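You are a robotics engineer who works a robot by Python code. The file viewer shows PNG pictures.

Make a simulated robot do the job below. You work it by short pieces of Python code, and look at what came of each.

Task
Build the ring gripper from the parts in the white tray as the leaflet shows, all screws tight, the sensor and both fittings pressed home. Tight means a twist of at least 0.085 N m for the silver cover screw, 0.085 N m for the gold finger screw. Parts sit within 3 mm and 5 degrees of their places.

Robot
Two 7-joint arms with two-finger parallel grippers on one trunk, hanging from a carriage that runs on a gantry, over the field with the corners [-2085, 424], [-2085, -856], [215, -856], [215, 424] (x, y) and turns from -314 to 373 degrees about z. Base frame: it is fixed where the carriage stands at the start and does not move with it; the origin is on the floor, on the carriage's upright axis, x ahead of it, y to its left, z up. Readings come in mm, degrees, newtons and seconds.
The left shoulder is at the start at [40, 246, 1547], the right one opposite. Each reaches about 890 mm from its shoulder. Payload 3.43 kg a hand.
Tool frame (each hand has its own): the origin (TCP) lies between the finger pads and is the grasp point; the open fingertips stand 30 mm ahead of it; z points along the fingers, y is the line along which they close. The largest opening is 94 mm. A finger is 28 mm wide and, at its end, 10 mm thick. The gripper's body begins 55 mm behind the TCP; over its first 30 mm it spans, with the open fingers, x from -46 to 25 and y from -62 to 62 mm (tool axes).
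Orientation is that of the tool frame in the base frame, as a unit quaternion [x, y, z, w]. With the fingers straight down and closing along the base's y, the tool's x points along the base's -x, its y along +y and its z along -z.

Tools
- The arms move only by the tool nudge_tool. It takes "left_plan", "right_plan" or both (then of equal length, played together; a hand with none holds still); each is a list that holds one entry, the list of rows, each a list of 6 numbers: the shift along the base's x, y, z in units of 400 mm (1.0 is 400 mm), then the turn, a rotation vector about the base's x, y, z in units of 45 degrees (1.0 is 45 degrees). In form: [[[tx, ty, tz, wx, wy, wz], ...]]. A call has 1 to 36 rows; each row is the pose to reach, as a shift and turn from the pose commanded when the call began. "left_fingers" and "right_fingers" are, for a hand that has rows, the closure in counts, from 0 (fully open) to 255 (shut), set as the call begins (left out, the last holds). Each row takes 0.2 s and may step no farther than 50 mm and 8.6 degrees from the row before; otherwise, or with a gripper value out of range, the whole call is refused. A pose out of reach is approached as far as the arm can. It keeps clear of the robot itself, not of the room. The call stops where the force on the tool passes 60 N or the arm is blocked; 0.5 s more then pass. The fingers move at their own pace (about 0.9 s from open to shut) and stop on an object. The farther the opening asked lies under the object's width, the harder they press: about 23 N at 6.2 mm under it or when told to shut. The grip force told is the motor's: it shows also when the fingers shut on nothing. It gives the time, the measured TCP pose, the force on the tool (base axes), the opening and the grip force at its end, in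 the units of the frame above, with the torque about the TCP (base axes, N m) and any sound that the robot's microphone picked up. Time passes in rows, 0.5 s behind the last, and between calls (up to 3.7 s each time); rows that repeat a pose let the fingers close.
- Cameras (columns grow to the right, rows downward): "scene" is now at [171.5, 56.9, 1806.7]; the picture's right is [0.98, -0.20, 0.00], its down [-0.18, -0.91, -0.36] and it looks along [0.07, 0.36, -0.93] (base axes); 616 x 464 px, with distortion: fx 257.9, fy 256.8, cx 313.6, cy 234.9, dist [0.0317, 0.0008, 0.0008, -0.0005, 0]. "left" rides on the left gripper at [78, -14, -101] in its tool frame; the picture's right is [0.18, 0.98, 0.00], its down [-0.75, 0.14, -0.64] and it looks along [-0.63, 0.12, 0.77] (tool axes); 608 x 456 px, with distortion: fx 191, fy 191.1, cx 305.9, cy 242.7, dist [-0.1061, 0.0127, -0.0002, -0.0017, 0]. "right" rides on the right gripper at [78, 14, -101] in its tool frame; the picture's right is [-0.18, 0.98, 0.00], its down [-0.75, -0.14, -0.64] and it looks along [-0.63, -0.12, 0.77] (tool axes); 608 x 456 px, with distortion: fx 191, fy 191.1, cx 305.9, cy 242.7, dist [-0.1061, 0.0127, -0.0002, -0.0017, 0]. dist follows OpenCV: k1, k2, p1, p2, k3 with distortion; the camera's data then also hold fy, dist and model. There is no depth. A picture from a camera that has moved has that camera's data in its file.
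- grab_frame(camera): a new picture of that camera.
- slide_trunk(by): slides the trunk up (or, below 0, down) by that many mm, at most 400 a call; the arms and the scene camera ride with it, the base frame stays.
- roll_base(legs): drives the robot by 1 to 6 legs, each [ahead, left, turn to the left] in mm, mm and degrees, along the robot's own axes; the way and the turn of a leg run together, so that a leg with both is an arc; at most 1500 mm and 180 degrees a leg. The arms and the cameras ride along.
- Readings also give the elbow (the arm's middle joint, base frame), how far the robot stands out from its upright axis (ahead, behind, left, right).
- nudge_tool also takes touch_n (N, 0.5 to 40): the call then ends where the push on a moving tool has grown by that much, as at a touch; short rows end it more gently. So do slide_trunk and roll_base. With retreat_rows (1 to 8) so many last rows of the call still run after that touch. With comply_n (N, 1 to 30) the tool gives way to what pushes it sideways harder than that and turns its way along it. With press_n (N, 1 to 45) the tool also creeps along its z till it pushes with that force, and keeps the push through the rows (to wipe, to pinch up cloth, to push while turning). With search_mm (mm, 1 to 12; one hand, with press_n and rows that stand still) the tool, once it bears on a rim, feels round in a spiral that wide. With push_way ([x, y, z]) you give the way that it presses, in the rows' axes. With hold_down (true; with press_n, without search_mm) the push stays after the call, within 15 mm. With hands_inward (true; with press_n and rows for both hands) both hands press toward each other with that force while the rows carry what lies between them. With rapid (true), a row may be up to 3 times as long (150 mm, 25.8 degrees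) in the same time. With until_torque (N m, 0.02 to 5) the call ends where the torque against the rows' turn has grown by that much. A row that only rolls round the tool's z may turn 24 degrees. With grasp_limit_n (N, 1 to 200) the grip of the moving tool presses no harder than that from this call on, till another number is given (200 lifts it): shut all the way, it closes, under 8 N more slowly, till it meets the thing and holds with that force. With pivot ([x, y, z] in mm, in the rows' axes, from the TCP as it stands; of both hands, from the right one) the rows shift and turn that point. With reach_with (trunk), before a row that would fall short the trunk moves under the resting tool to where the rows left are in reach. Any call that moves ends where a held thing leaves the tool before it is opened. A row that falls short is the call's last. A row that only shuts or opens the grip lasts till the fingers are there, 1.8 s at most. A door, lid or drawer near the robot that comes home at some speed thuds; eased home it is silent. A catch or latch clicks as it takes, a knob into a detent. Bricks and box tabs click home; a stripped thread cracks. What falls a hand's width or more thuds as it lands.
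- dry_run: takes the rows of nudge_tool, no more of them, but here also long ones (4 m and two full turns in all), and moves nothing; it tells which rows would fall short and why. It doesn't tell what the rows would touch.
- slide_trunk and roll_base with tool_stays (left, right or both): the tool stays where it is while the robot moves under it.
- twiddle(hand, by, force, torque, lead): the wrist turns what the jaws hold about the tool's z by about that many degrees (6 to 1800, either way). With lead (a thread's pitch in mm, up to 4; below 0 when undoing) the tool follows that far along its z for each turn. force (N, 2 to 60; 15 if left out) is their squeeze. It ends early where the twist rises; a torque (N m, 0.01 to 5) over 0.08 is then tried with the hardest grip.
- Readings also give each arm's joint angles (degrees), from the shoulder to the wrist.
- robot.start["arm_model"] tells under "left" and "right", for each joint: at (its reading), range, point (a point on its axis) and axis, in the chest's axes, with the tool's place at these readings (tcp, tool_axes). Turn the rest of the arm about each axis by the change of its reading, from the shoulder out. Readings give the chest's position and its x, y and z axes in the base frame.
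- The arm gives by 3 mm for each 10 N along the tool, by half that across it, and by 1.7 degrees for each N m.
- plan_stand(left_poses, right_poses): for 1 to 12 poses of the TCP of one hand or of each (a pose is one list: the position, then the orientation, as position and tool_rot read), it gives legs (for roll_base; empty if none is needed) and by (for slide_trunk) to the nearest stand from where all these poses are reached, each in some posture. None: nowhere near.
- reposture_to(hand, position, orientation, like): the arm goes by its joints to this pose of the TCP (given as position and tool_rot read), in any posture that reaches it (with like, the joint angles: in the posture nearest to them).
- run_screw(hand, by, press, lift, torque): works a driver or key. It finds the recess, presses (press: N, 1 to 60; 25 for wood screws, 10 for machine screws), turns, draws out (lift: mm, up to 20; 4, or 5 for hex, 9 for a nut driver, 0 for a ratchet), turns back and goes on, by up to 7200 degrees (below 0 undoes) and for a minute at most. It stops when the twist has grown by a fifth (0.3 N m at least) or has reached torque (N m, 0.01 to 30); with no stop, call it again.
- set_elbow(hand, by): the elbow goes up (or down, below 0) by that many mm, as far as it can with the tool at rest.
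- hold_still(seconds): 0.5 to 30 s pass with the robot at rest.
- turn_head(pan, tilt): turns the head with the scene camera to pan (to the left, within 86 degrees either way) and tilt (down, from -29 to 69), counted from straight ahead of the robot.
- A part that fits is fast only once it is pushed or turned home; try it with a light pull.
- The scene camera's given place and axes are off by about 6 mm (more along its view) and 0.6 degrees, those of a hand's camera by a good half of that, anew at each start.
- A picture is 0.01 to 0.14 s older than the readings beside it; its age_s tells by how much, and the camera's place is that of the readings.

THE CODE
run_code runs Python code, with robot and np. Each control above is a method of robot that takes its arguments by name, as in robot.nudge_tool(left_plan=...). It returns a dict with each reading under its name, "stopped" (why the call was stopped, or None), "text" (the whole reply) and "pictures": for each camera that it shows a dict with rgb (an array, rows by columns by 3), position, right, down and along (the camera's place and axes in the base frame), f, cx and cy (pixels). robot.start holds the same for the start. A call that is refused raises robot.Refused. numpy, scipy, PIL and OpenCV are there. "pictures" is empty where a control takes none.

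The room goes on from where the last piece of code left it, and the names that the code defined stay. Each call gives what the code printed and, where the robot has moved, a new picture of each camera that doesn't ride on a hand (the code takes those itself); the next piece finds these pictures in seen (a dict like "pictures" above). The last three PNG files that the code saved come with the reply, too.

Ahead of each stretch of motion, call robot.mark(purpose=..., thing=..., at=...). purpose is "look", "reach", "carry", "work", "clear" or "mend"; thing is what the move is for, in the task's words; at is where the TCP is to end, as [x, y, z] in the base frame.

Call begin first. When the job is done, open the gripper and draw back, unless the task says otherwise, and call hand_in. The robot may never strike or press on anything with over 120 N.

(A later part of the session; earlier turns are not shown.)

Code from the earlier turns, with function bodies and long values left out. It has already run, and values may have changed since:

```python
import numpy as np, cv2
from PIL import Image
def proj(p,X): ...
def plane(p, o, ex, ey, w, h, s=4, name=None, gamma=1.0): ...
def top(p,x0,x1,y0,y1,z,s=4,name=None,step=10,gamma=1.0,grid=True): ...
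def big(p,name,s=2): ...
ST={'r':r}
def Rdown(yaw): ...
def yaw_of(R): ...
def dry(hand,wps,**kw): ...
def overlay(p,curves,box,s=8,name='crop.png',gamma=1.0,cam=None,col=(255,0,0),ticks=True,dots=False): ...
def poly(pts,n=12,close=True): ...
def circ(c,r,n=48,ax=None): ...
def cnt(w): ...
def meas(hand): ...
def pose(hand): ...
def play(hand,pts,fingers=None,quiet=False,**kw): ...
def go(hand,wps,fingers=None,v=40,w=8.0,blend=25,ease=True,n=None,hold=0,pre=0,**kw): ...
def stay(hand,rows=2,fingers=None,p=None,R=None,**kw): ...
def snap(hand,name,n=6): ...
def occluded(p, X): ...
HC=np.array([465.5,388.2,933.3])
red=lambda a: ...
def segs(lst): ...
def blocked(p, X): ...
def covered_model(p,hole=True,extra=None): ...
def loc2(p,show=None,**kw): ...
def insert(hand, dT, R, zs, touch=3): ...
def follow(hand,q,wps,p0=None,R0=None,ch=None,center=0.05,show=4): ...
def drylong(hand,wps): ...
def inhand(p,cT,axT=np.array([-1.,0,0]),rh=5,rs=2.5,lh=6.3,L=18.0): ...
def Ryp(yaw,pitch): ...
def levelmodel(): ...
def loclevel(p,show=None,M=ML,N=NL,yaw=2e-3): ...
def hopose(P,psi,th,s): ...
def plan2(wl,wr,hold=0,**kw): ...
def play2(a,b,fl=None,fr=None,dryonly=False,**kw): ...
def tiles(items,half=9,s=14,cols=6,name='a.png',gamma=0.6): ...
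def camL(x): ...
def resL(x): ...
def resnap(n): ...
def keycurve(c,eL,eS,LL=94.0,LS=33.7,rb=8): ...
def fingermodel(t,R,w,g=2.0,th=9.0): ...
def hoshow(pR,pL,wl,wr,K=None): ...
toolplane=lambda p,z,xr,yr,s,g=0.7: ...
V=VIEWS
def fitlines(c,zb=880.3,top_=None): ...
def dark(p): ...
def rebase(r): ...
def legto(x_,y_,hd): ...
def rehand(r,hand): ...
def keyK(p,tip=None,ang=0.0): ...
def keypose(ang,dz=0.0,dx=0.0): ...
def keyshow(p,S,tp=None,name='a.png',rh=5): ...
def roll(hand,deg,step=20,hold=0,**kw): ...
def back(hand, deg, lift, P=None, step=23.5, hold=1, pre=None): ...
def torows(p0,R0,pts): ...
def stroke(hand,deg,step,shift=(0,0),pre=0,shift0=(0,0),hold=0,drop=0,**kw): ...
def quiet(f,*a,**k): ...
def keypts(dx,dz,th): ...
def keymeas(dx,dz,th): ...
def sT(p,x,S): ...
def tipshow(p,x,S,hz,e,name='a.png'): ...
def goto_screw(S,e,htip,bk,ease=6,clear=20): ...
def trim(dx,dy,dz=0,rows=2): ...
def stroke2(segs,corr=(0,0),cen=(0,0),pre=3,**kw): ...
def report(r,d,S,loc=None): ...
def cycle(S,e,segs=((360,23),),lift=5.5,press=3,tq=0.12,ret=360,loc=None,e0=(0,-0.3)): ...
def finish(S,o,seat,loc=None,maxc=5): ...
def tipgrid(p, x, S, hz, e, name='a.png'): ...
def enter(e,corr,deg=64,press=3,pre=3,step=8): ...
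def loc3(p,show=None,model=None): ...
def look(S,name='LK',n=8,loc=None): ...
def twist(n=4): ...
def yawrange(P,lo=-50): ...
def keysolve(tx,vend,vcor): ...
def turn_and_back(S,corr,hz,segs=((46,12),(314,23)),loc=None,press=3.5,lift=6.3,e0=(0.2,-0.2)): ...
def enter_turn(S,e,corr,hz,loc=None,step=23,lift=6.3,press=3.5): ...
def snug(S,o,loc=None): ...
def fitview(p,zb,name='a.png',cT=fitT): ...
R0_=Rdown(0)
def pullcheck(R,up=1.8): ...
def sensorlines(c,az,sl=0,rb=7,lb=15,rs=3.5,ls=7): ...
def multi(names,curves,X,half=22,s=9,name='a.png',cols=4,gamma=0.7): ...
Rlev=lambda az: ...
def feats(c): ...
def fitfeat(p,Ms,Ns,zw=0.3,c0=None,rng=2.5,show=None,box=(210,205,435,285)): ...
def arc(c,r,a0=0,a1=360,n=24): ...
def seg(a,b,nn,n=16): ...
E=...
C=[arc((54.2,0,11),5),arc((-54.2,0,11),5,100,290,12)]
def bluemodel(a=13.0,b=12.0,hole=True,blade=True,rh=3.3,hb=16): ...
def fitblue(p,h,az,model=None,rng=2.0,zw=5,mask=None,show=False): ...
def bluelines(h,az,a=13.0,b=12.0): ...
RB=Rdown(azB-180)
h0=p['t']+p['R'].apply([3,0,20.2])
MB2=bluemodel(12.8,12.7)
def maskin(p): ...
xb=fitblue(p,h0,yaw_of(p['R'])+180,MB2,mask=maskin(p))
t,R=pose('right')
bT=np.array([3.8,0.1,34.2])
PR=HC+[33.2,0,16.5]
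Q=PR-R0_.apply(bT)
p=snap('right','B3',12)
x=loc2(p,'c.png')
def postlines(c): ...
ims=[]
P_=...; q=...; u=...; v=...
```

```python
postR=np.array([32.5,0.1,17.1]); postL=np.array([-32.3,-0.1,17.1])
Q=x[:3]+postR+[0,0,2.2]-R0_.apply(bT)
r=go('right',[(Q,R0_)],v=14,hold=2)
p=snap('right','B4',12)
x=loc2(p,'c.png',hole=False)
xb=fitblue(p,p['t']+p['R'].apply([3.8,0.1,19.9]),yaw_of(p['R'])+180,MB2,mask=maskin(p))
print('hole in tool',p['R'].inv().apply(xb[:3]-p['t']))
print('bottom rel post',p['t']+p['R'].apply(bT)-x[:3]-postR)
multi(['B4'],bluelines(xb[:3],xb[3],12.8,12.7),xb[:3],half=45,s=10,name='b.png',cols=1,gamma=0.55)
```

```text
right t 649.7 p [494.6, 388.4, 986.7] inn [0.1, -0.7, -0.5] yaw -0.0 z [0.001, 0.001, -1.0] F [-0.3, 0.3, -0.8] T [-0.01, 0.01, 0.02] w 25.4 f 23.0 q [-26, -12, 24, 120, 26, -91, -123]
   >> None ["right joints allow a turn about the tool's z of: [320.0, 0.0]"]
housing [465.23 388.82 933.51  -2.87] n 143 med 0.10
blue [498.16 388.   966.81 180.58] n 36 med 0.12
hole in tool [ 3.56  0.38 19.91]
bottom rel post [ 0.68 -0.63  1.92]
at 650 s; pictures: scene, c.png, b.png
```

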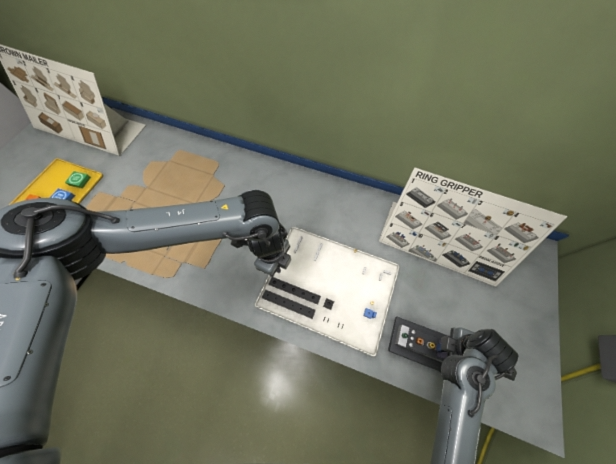

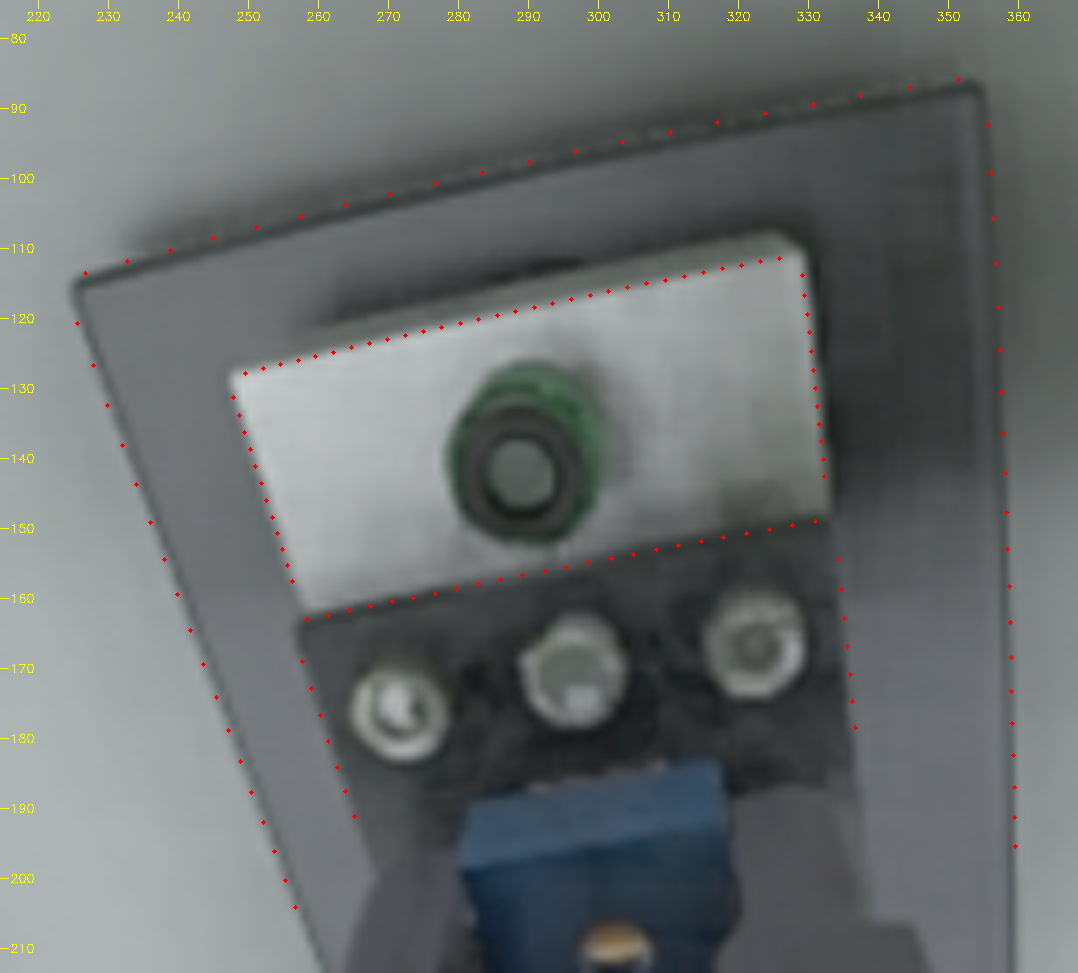

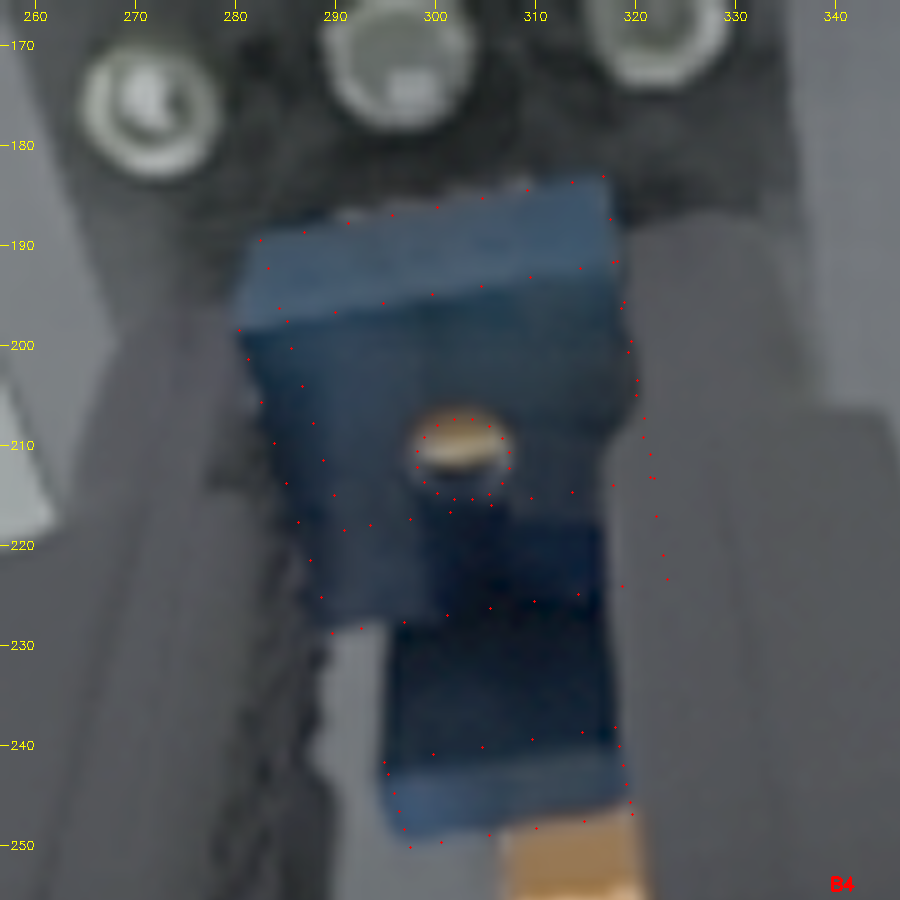

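```python
t,R=pose('right'); d=np.array([-0.55,0.65,0]); z0=meas('right')[0][2]
r=play('right',[(t+d-[0,0,z],R0_) for z in (0.5,1.7,3,4.5,6.5,8.5,10,11.3,12.5,13.5)],touch_n=3)
print('down',z0-meas('right')[0][2])
p=snap('right','B5',12); x=loc2(p,hole=False)
xb=fitblue(p,p['t']+p['R'].apply([3.8,0.1,19.9]),yaw_of(p['R'])+180,MB2,mask=maskin(p))
print('hole in tool',p['R'].inv().apply(xb[:3]-p['t']))
print('bottom rel post',p['t']+p['R'].apply(bT)-x[:3]-postR)
multi(['B5'],bluelines(xb[:3],xb[3],12.8,12.7),xb[:3],half=45,s=10,name='b.png',cols=1,gamma=0.55)
```

```text
right t 652.0 p [494.2, 389.0, 976.8] inn [0.2, 0.3, 0.0] yaw -0.0 z [0.001, 0.001, -1.0] F [0.2, 0.7, -0.7] T [-0.01, 0.03, 0.0] w 25.4 f 23.2 q [-26, -12, 23, 118, 31, -90, -127]
   >> stopped in row 9 (right hand): the force on the tool changed by as much as was asked; the commanded pose now lies on the row's line, as far along as the tool got ["right joints allow a turn about the tool's z of: [330.0, 0.0]", "stopped in row 9 (right hand): the force on the tool changed by as much as was asked; the commanded pose now lies on the row's line, as far along as the tool got"]
down 9.501406348801538
housing [465.38 388.38 933.37  -3.51] n 142 med 0.11
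blue [497.97 388.44 956.92 180.25] n 35 med 0.28
hole in tool [ 3.7   0.53 19.9 ]
bottom rel post [ 0.21  0.39 -7.84]
at 652 s; pictures: scene, b.png
```

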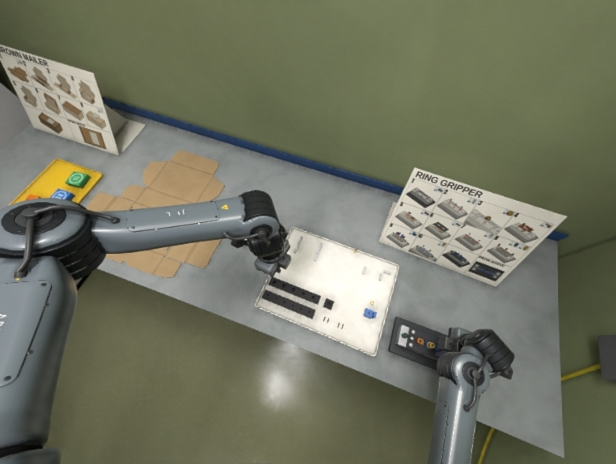

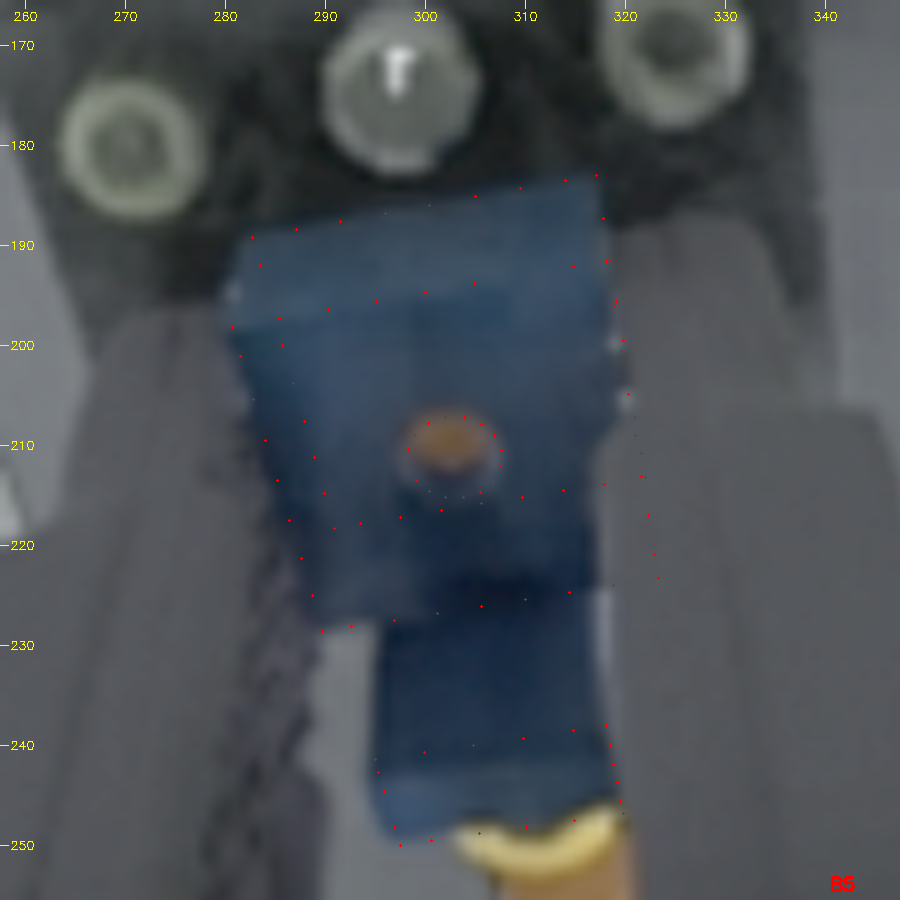

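```python
t,R=pose('right')
hA=np.array([277.5,422.0,898.4]); RA=Rdown(-1); PA=hA-RA.apply([-3.5,0,20]); print(PA)
wps=[(t+[0,0,45],R0_),(PA+[25,-3,100],RA),(PA+[0,0,70],RA),(PA+[0,0,35],RA)]
dry('right',wps+[(PA,RA)]); follow('right',np.array(ST['r']['right_joint angles'],float),wps+[(PA,RA)])
print(ST['r']['right_elbow'])
```

```text
[281.   421.94 918.4 ]
11 rows: every row is in reach
   0 [494. 389. 997.] [ -27.  -10.   21.  121.   30.  -93. -124.] e 0.0 m 13
   4 [ 376.  408. 1020.] [-25.   8.  -6. 123.  31. -98. -92.] e 0.0 m 17
   8 [281. 422. 955.] [-15.   5. -18. 106.  28. -89. -79.] e 0.0 m 26
   10 [281. 422. 918.] [-16.   1. -14.  99.  24. -83. -79.] e 0.0 m 24
rows 11 worst [ 0.  13.5]
[417.1, 46.0, 1198.7]
at 652 s; pictures: scene
```

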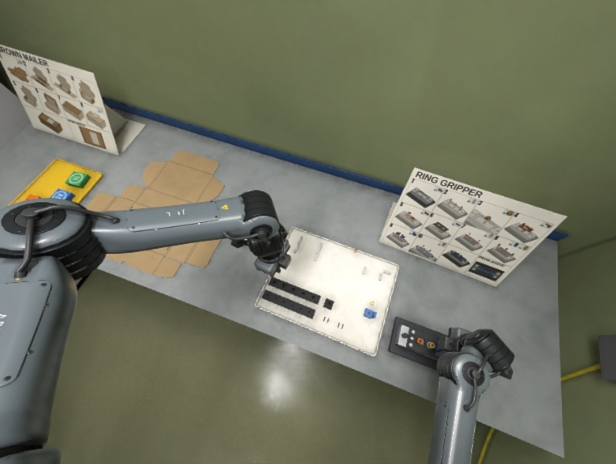

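```python
t,R=pose('right')
robot.mark(purpose='clear',thing='blue finger',at=(t+[0,0,45]).tolist())
r=play('right',[(t-[0,0,0.6],R0_)]*2,cnt(35),quiet=True); print(r['right_grip_width'],r['right_wrist_force'])
p=snap('right','B6',10); x=loc2(p,hole=False)
xb=fitblue(p,x[:3]+postR+[0,0,6.3],180,MB2,mask=lambda X:~occluded(p,X),zw=0.3); print('rel',xb[:3]-x[:3])
multi(['B6'],bluelines(xb[:3],xb[3],12.8,12.7),xb[:3],half=45,s=9,name='c.png',cols=1,gamma=0.55)
robot.mark(purpose='reach',thing='second blue finger',at=PA.tolist())
r=go('right',[(t+[0,0,48],R0_),(PA+[25,-3,100],RA),(PA+[0,0,70],RA),(PA+[0,0,35],RA)],hold=2)
p=snap('right','A1',10); big(p,'a.png')
xa=fitblue(p,hA,-1,MB2,mask=lambda X:~occluded(p,X))
multi(['A1'],bluelines(xa[:3],xa[3],12.8,12.7),xa[:3],half=45,s=9,name='b.png',cols=1)
print('in tool',p['R'].inv().apply(xa[:3]-p['t']))
```

```text
34.5 [-0.5, -0.1, -0.4]
housing [465.41 388.3  933.08  -3.66] n 125 med 0.08
blue [499.5  388.65 958.28 179.2 ] n 60 med 0.31
rel [34.1   0.35 25.2 ]
right t 655.3 p [281.1, 421.8, 953.5] inn [0.4, -0.5, 0.3] yaw -1.0 z [-0.001, -0.0, -1.0] F [0.8, 0.1, 0.8] T [-0.01, 0.02, 0.0] w 34.5 f 0.1 q [-16, 5, -18, 106, 28, -89, -79]
   >> None ["right joints allow a turn about the tool's z of: [290.0, -180.0]"]
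blue [278.39 422.71 898.41  -1.67] n 65 med 0.22
in tool [-2.72 -0.9  55.13]
at 655 s; pictures: scene, c.png, a.png, b.png
```

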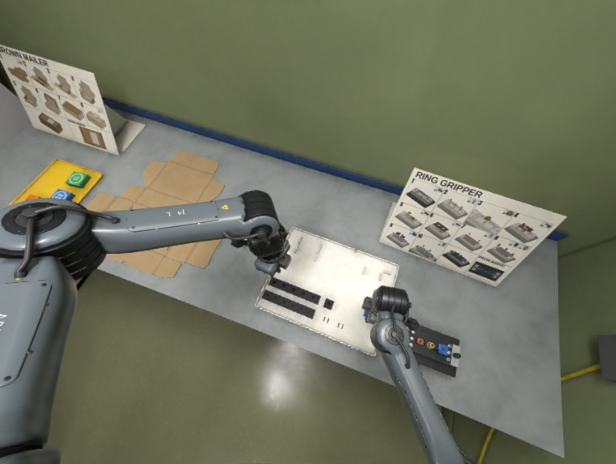

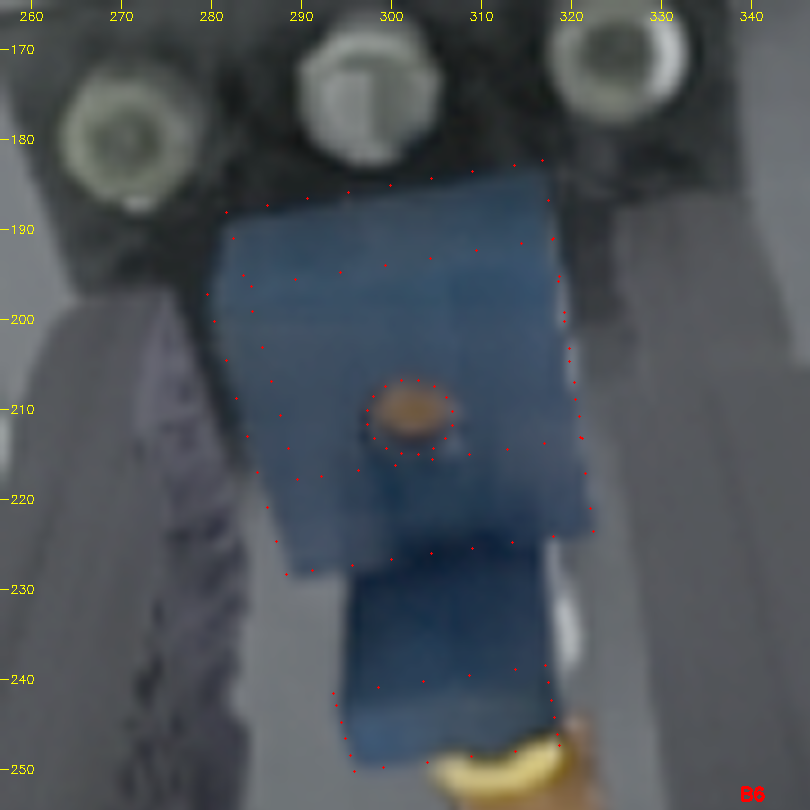

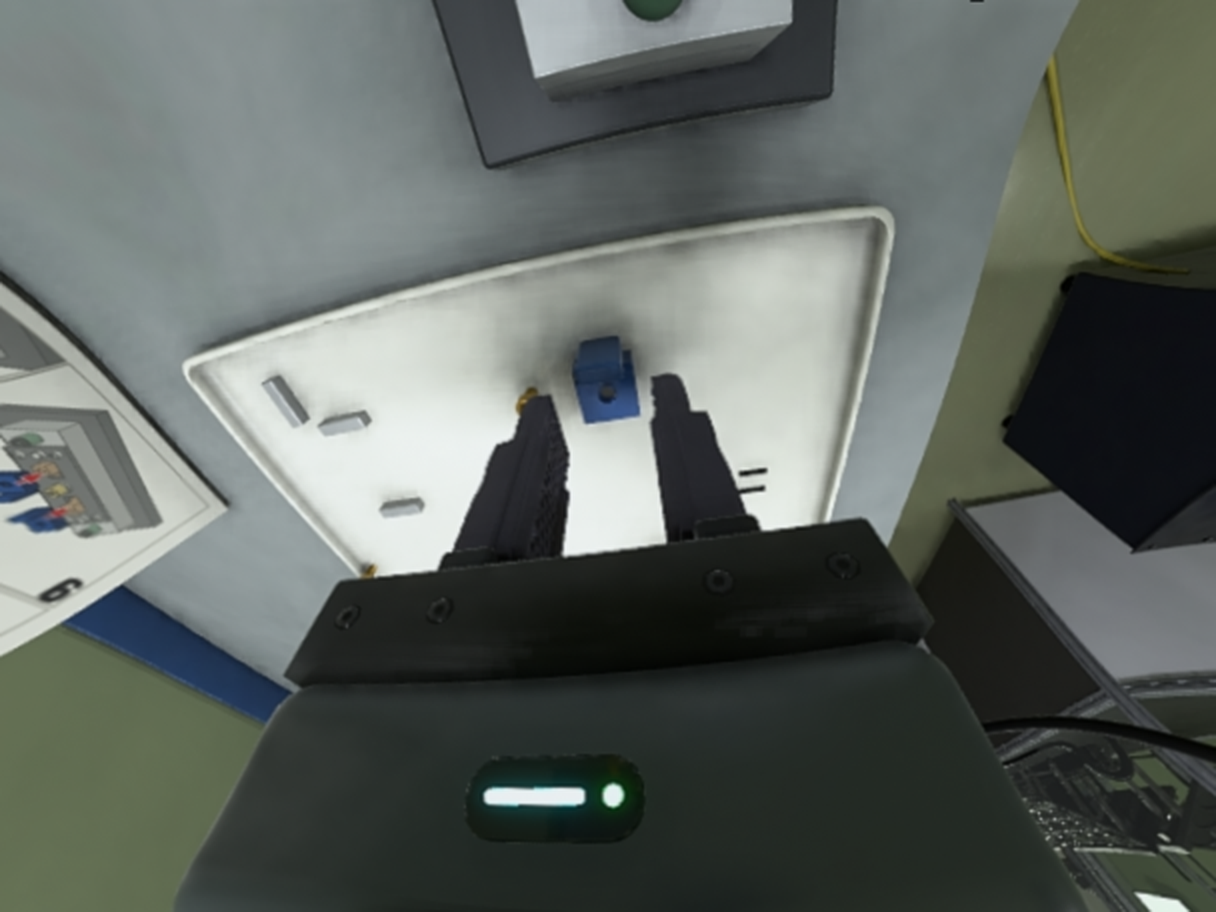

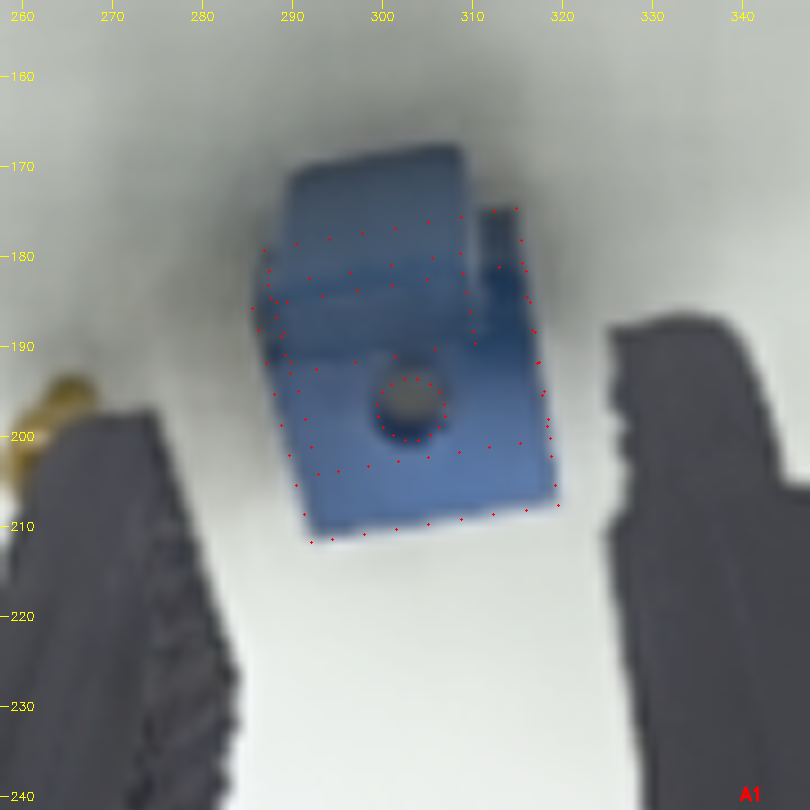

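```python
t,R=pose('right'); RA=Rdown(-1.3)
r=go('right',[(np.array([282.2,422.6,918.4]),RA)],v=13)
r=stay('right',3,255)
p=snap('right','A2',12)
h0=p['t']+p['R'].apply([-3.3,0,20]); h0[2]=898.4
xa=fitblue(p,h0,yaw_of(p['R']),MB2,mask=maskin(p))
multi(['A2'],bluelines(xa[:3],xa[3],12.8,12.7),xa[:3],half=45,s=10,name='b.png',cols=1,gamma=0.55)
print('in tool',p['R'].inv().apply(xa[:3]-p['t']))
```

```text
right t 656.6 p [282.4, 422.3, 918.5] inn [0.8, -1.4, 0.4] yaw -1.2 z [-0.0, -0.0, -1.0] F [-0.6, 0.3, 0.0] T [0.03, 0.01, -0.01] w 34.5 f 0.2 q [-16, 1, -14, 99, 26, -83, -81]
   >> None ["right joints allow a turn about the tool's z of: [90.0, -230.0]"]
right t 657.7 p [282.4, 422.1, 918.6] inn [0.0, -0.7, 0.2] yaw -1.3 z [-0.001, -0.001, -1.0] F [-0.3, -0.1, -0.2] T [0.02, 0.0, -0.05] w 25.6 f 23.0 q [-16, 1, -14, 99, 26, -83, -81]
   >> None ["right joints allow a turn about the tool's z of: [90.0, -230.0]"]
blue [278.02 422.33 898.4   -2.98] n 44 med 0.23
in tool [-4.37 -0.13 20.17]
at 658 s; pictures: scene, b.png
```

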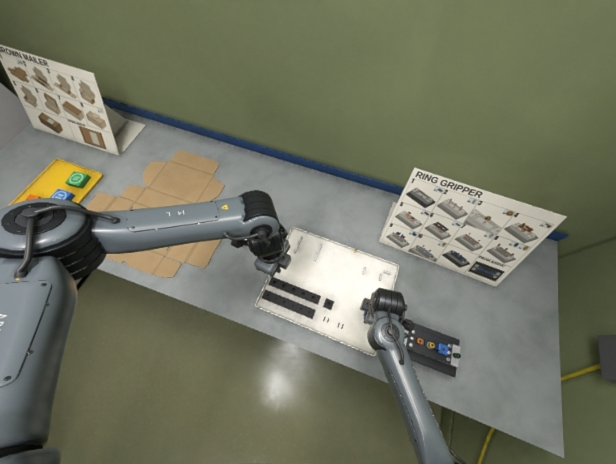

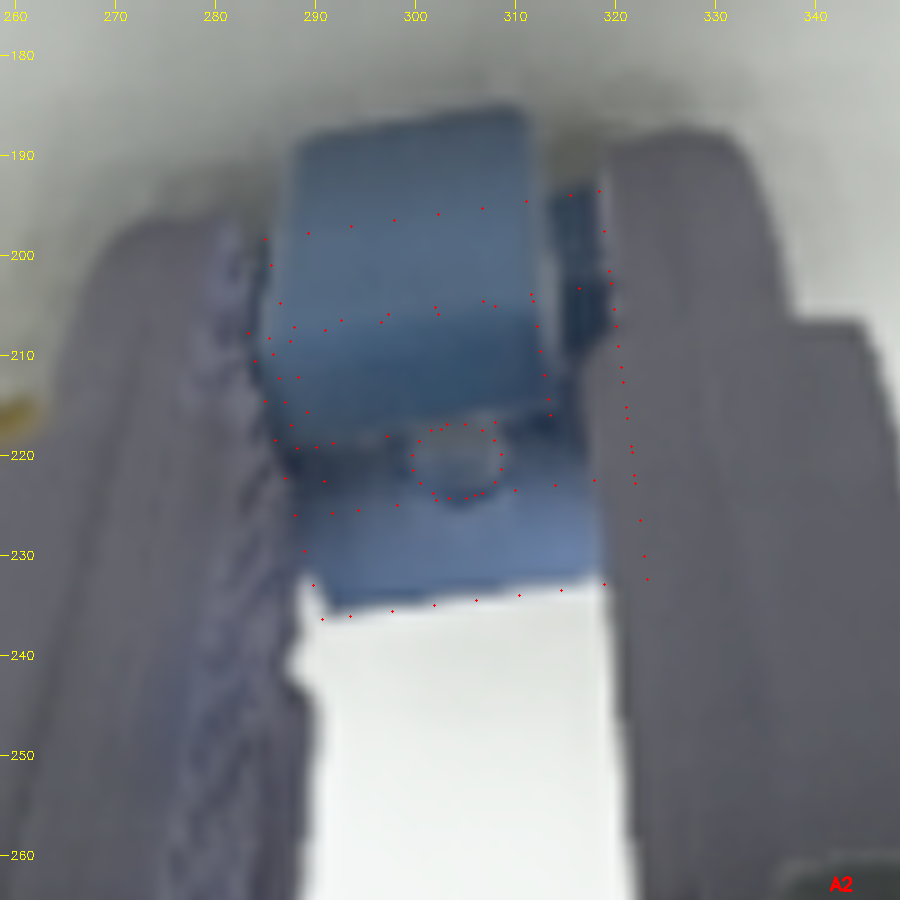

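```python
t,R=pose('right'); aT=np.array([-4.1,0.0,34.4])
Q=HC+postL+[0,0,2.4]-R0_.apply(aT)
robot.mark(purpose='carry',thing='second blue finger',at=(Q-[0,0,10]).tolist())
r=go('right',[(t+[4,0,88],RA),(Q+[-3,0,22],R0_),(Q,R0_)],blend=22,hold=3)
p=snap('right','A3',12); big(p,'a.png')
x=loc2(p,'c.png',hole=False)
xa=fitblue(p,p['t']+p['R'].apply([-4.1,0,20.1]),yaw_of(p['R']),MB2,mask=maskin(p))
print('hole in tool',p['R'].inv().apply(xa[:3]-p['t']))
print('bottom rel post',p['t']+p['R'].apply(aT)-x[:3]-postL)
multi(['A3'],bluelines(p['t']+p['R'].apply([-4.1,0,20.1]),0,12.8,12.7)+[circ(x[:3]+[0,0,25],7),circ(x[:3]+postR+[0,0,6.3],3.3)],p['t']+p['R'].apply([15,0,20.1]),half=70,s=7,name='b.png',cols=1,gamma=0.55)
```

```text
right t 660.3 p [437.2, 387.9, 986.8] inn [-0.4, -0.8, -1.5] yaw 0.0 z [0.0, -0.001, -1.0] F [0.1, -0.8, -0.5] T [0.01, 0.03, 0.01] w 25.6 f 23.2 q [-30, -5, 9, 121, 29, -91, -110]
   >> None ["right joints allow a turn about the tool's z of: [310.0, -80.0]"]
housing [465.69 388.98 934.21  -2.59] n 195 med 0.17
blue [433.05 387.89 966.7    0.42] n 45 med 0.25
hole in tool [-4.14  0.   20.1 ]
bottom rel post [-0.3  -1.01  1.1 ]
at 660 s; pictures: scene, a.png, c.png, b.png
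```

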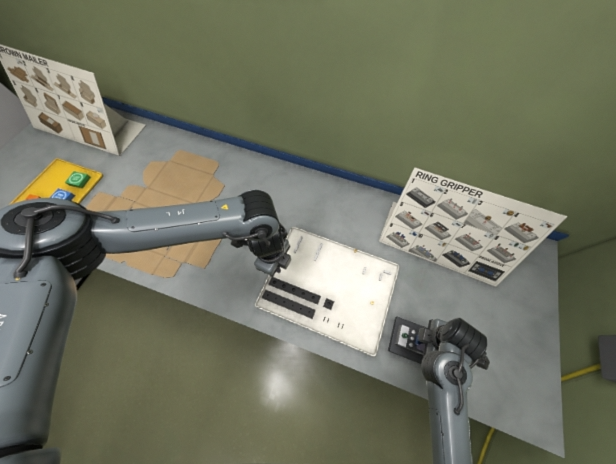

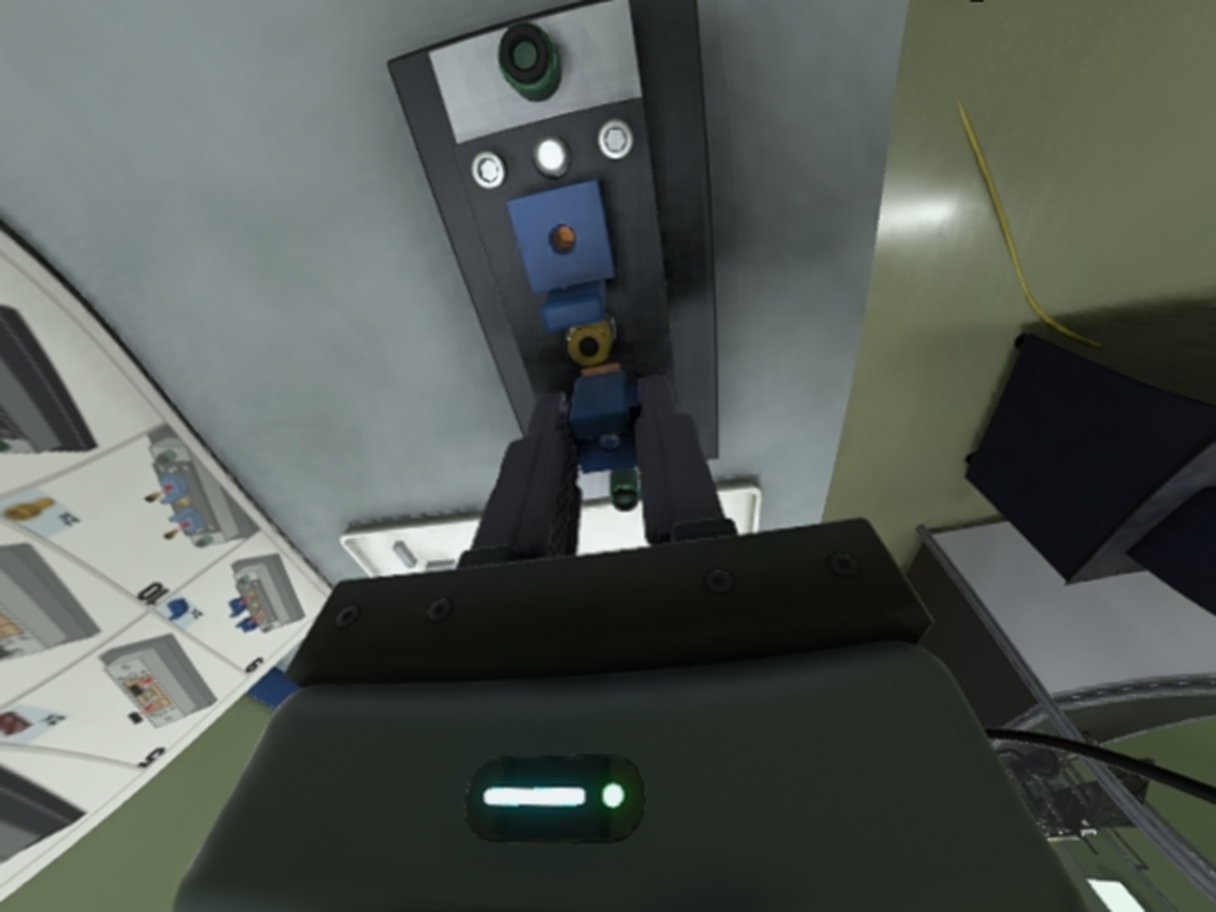

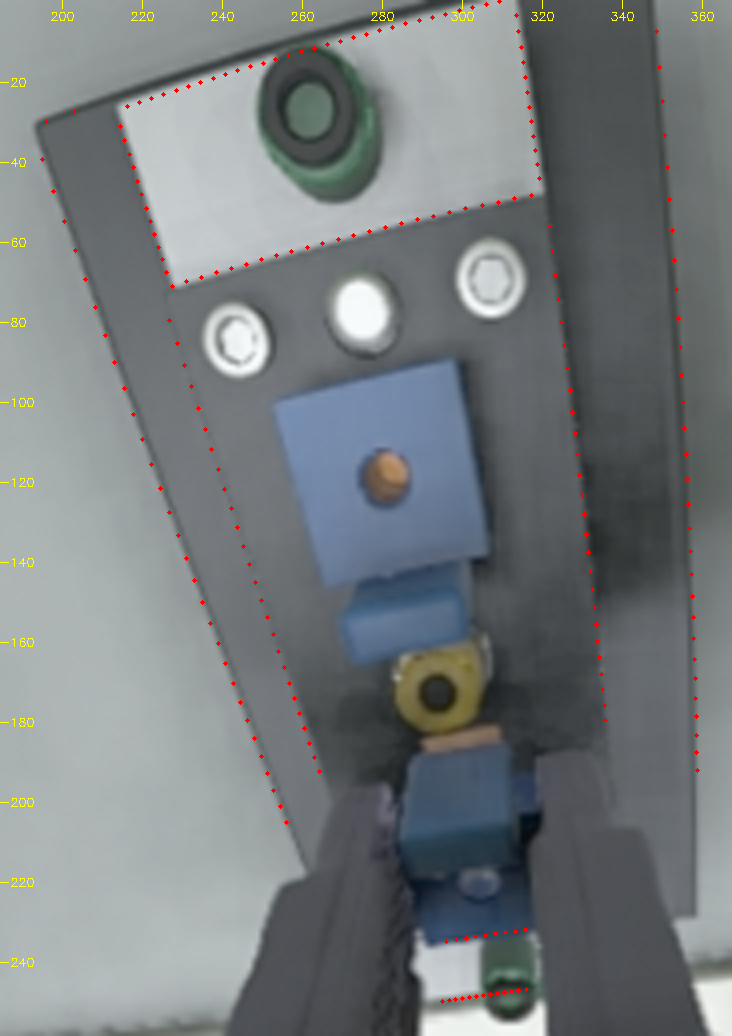

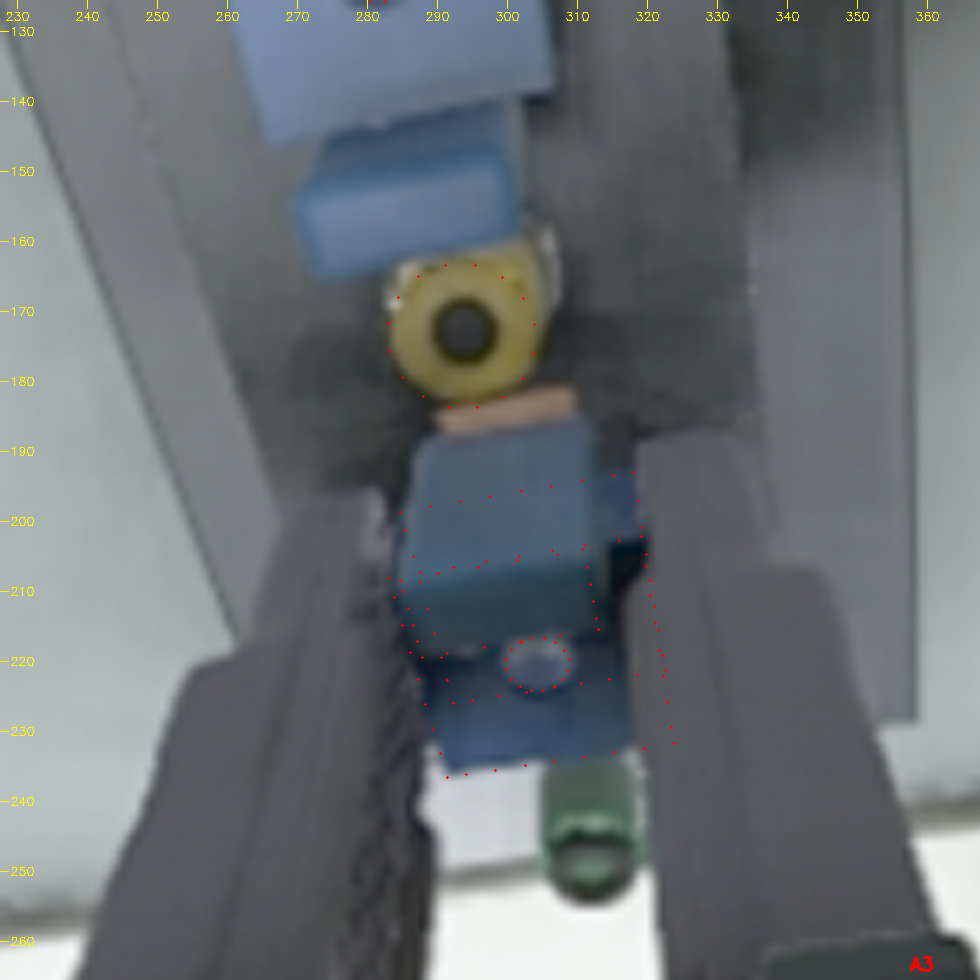

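```python
xr=fitblue(p,x[:3]+postR+[0,0,6.3],180,bluemodel(13,13,blade=False,rh=3.6),zw=5); holeR=xr[:3]-x[:3]; print('right hole rel',holeR)
t,R=pose('right'); d=np.array([0.25,0.8,0]); z0=meas('right')[0][2]
r=play('right',[(t+d-[0,0,z],R0_) for z in (0,0.8,2,3.5,5.5,7.3,8.6,9.8,10.8,11.8)],touch_n=3)
print('down',z0-meas('right')[0][2])
p=snap('right','A4',12); x=loc2(p,hole=False)
xa=fitblue(p,p['t']+p['R'].apply([-4.1,0,20.1]),yaw_of(p['R']),MB2,mask=maskin(p))
print('hole in tool',p['R'].inv().apply(xa[:3]-p['t']))
print('bottom rel post',p['t']+p['R'].apply(aT)-x[:3]-postL)
multi(['A4'],bluelines(p['t']+p['R'].apply([-4.1,0,20.1]),0,12.8,12.7)+[circ(x[:3]+[0,0,25],7),circ(x[:3]+holeR,3.3)],p['t']+p['R'].apply([20,0,20.1]),half=80,s=6,name='b.png',cols=1,gamma=0.55)
```

```text
blue [498.02 389.24 957.6  180.19] n 52 med 0.11
right hole rel [32.32  0.26 23.39]
right t 661.7 p [436.9, 388.4, 985.6] inn [-1.2, 1.0, 0.0] yaw 0.0 z [-0.0, -0.001, -1.0] F [0.5, -0.3, 0.0] T [0.0, 0.01, 0.01] w 25.6 f 22.9 q [-29, -5, 9, 120, 29, -91, -110]
   >> stopped in row 4 (right hand): the force on the tool changed by as much as was asked; the commanded pose now lies on the row's line, as far along as the tool got ["right joints allow a turn about the tool's z of: [310.0, -80.0]", "stopped in row 4 (right hand): the force on the tool changed by as much as was asked; the commanded pose now lies on the row's line, as far along as the tool got"]
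down 0.055009930239521054
housing [465.36 387.42 933.85  -3.02] n 198 med 0.16
blue [432.87 388.31 965.54   1.88] n 48 med 0.18
hole in tool [-4.03  0.12 20.1 ]
bottom rel post [-0.26  1.1   0.3 ]
at 662 s; pictures: scene, b.png
```

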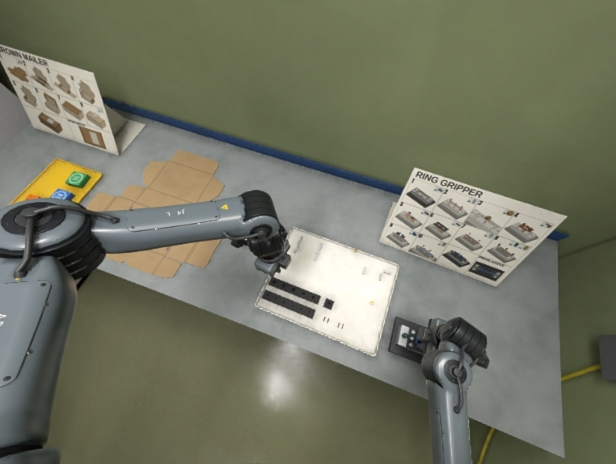

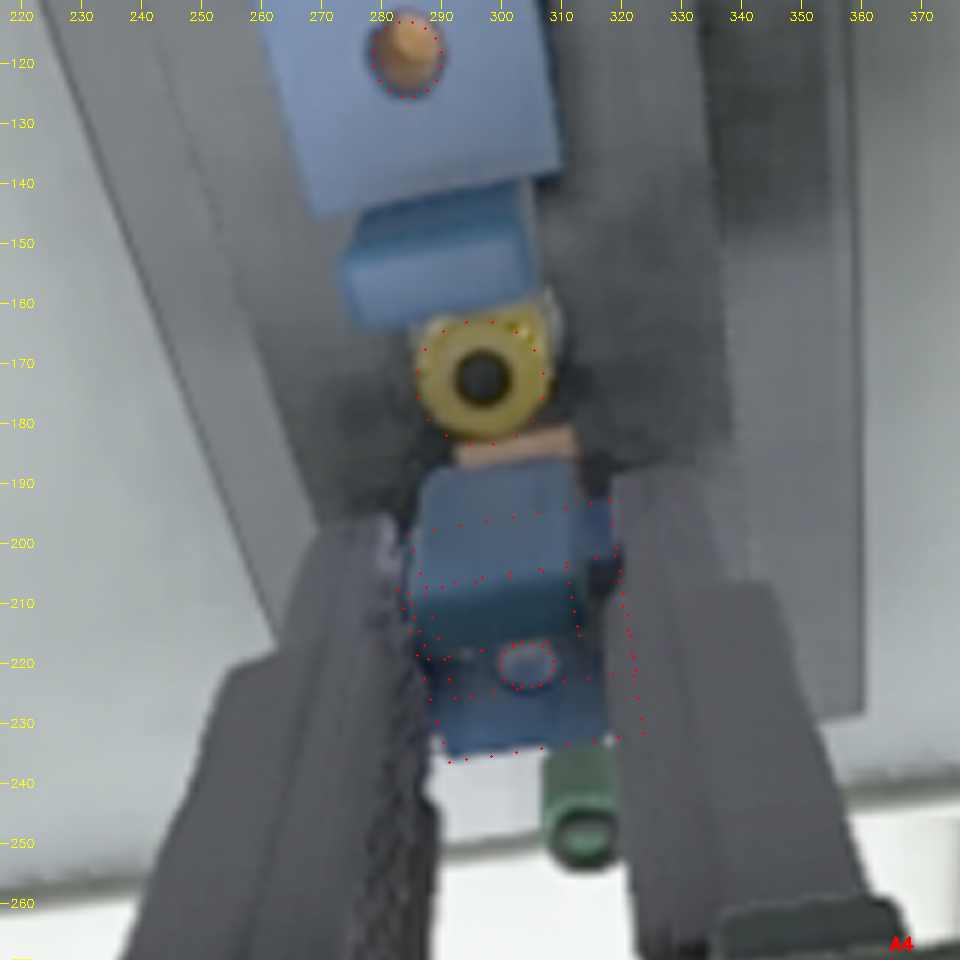

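```python
t,R=pose('right'); d=np.array([0.3,-1.0,0]); z0=meas('right')[0][2]
r=play('right',[(t+d-[0,0,z],R0_) for z in (-0.6,-0.3,0.8,2,3.5,5.5,7,8.2,9.3,10.3)],touch_n=3)
print('down',z0-meas('right')[0][2])
p=snap('right','A5',12); x=loc2(p,hole=False)
xa=fitblue(p,p['t']+p['R'].apply([-4.1,0,20.1]),yaw_of(p['R']),MB2,mask=maskin(p))
print('hole in tool',p['R'].inv().apply(xa[:3]-p['t']))
print('bottom rel post',p['t']+p['R'].apply(aT)-x[:3]-postL)
multi(['A5'],bluelines(p['t']+p['R'].apply([-4.1,0,20.1]),0,12.8,12.7)+[circ(x[:3]+[0,0,25],7),circ(x[:3]+holeR,3.3)],p['t']+p['R'].apply([20,0,20.1]),half=80,s=6,name='b.png',cols=1,gamma=0.55)
```

```text
right t 663.3 p [437.0, 388.3, 984.4] inn [0.1, -0.0, 0.0] yaw -0.0 z [0.001, 0.0, -1.0] F [0.1, -0.4, 0.4] T [0.06, 0.0, 0.03] w 25.6 f 23.1 q [-30, -5, 9, 120, 29, -90, -110]
   >> stopped in row 6 (right hand): the force on the tool changed by as much as was asked; the commanded pose now lies on the row's line, as far along as the tool got ["right joints allow a turn about the tool's z of: [310.0, -80.0]", "stopped in row 6 (right hand): the force on the tool changed by as much as was asked; the commanded pose now lies on the row's line, as far along as the tool got"]
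down 1.2543275962941607
housing [465.15 388.54 933.03  -2.51] n 200 med 0.12
blue [432.92 388.39 964.29   0.5 ] n 45 med 0.18
hole in tool [-4.05 -0.07 20.1 ]
bottom rel post [ 0.03 -0.11 -0.14]
at 663 s; pictures: scene, b.png
```

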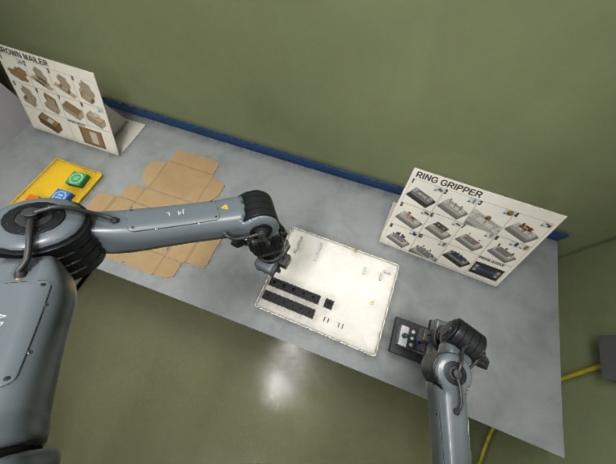

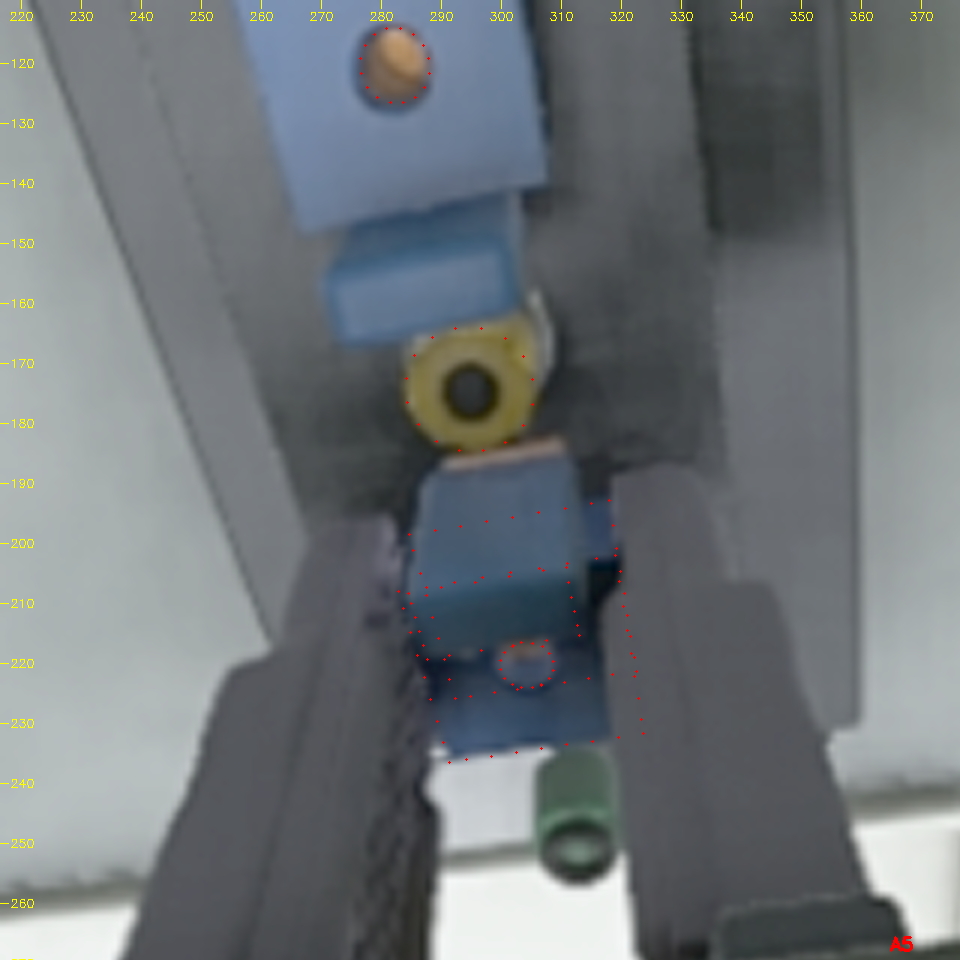

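```python
ims=[]
for n in ['S0','A3','A4','A5']:
    q=V[n]; xq=quiet(loc2,q,hole=False)
    if n!='S0':
        xr=quiet(fitblue,q,xq[:3]+holeR,180,bluemodel(13,13,blade=False,rh=3.6),zw=5); print(n,'right hole',xr[:3]-xq[:3],'housing',xq,'tcp rel',q['t']-xq[:3])
    im=plane(q,xq[:3]+[12,14,6 if n else 0],[0,-1,0],[-1,0,0],28,56,11,None,0.6).copy()
    for xx in range(-40,11,5):
        r_=int((12-xx)*11); cv2.line(im,(0,r_),(12,r_),(255,255,0),1); cv2.putText(im,str(xx),(14,r_+4),0,0.4,(255,255,0),1); cv2.circle(im,(154,r_),1,(0,255,255),-1)
    ims.append(im)
Image.fromarray(np.hstack(ims)).save('a.png')
```

```text
A3 right hole [32.32  0.26 23.39] housing [465.69 388.98 934.21  -2.59] tcp rel [-28.5   -1.07  52.6 ]
A4 right hole [32.42  0.25 23.39] housing [465.36 387.42 933.85  -3.02] tcp rel [-28.46   1.03  51.8 ]
A5 right hole [31.77  0.56 23.39] housing [465.15 388.54 933.03  -2.51] tcp rel [-28.2   -0.22  51.36]
at 663 s; pictures: a.png
```

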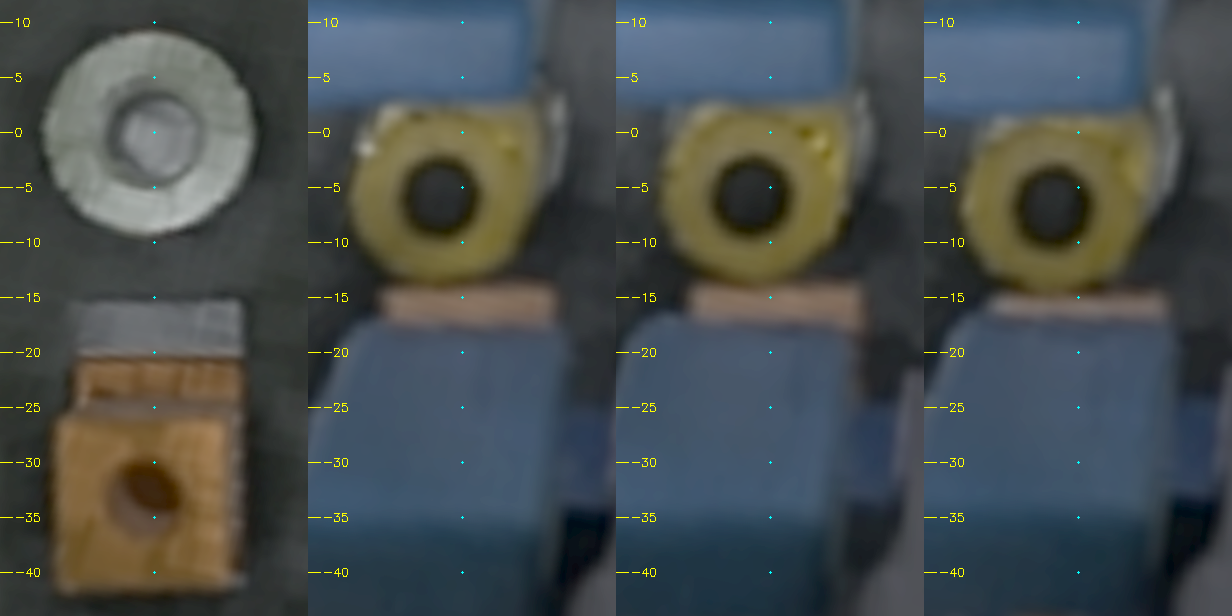

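```python
t,R=pose('right'); z0=meas('right')[0][2]
r=play('right',[(t+[-0.2,0.1,0],R0_)]*6,press_n=5)
print('down',z0-meas('right')[0][2],r.get('right_mean force'))
p=snap('right','A6',12); x=loc2(p,hole=False)
xr=quiet(fitblue,p,x[:3]+holeR,180,bluemodel(13,13,blade=False,rh=3.6),zw=5); print('right hole',xr[:3]-x[:3])
xa=fitblue(p,p['t']+p['R'].apply([-4.1,0,20.1]),yaw_of(p['R']),MB2,mask=maskin(p))
print('hole in tool',p['R'].inv().apply(xa[:3]-p['t']))
print('bottom rel post',p['t']+p['R'].apply(aT)-x[:3]-postL)
multi(['A6'],bluelines(p['t']+p['R'].apply([-4.1,0,20.1]),0,12.8,12.7)+[circ(x[:3]+[0,0,25],7),circ(x[:3]+holeR,3.3)],p['t']+p['R'].apply([20,0,20.1]),half=80,s=6,name='b.png',cols=1,gamma=0.55)
```

```text
right t 664.8 p [436.9, 388.4, 975.7] inn [0.8, -0.2, -8.8] yaw -0.0 z [0.0, 0.0, -1.0] F [0.2, -1.7, 5.6] T [-0.1, 0.06, 0.01] w 25.6 f 23.1 q [-29, -6, 10, 119, 28, -89, -110]
   >> None ["right joints allow a turn about the tool's z of: [320.0, -80.0]"]
down 7.08330850615539 [0.04, -0.5, 0.68]
housing [465.15 387.73 932.39  -1.87] n 190 med 0.14
right hole [31.75  0.58 23.39]
blue [432.78 388.43 955.6    3.21] n 39 med 0.16
hole in tool [-4.16 -0.07 20.1 ]
bottom rel post [-0.02  0.72 -8.19]
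at 665 s; pictures: scene, b.png
```

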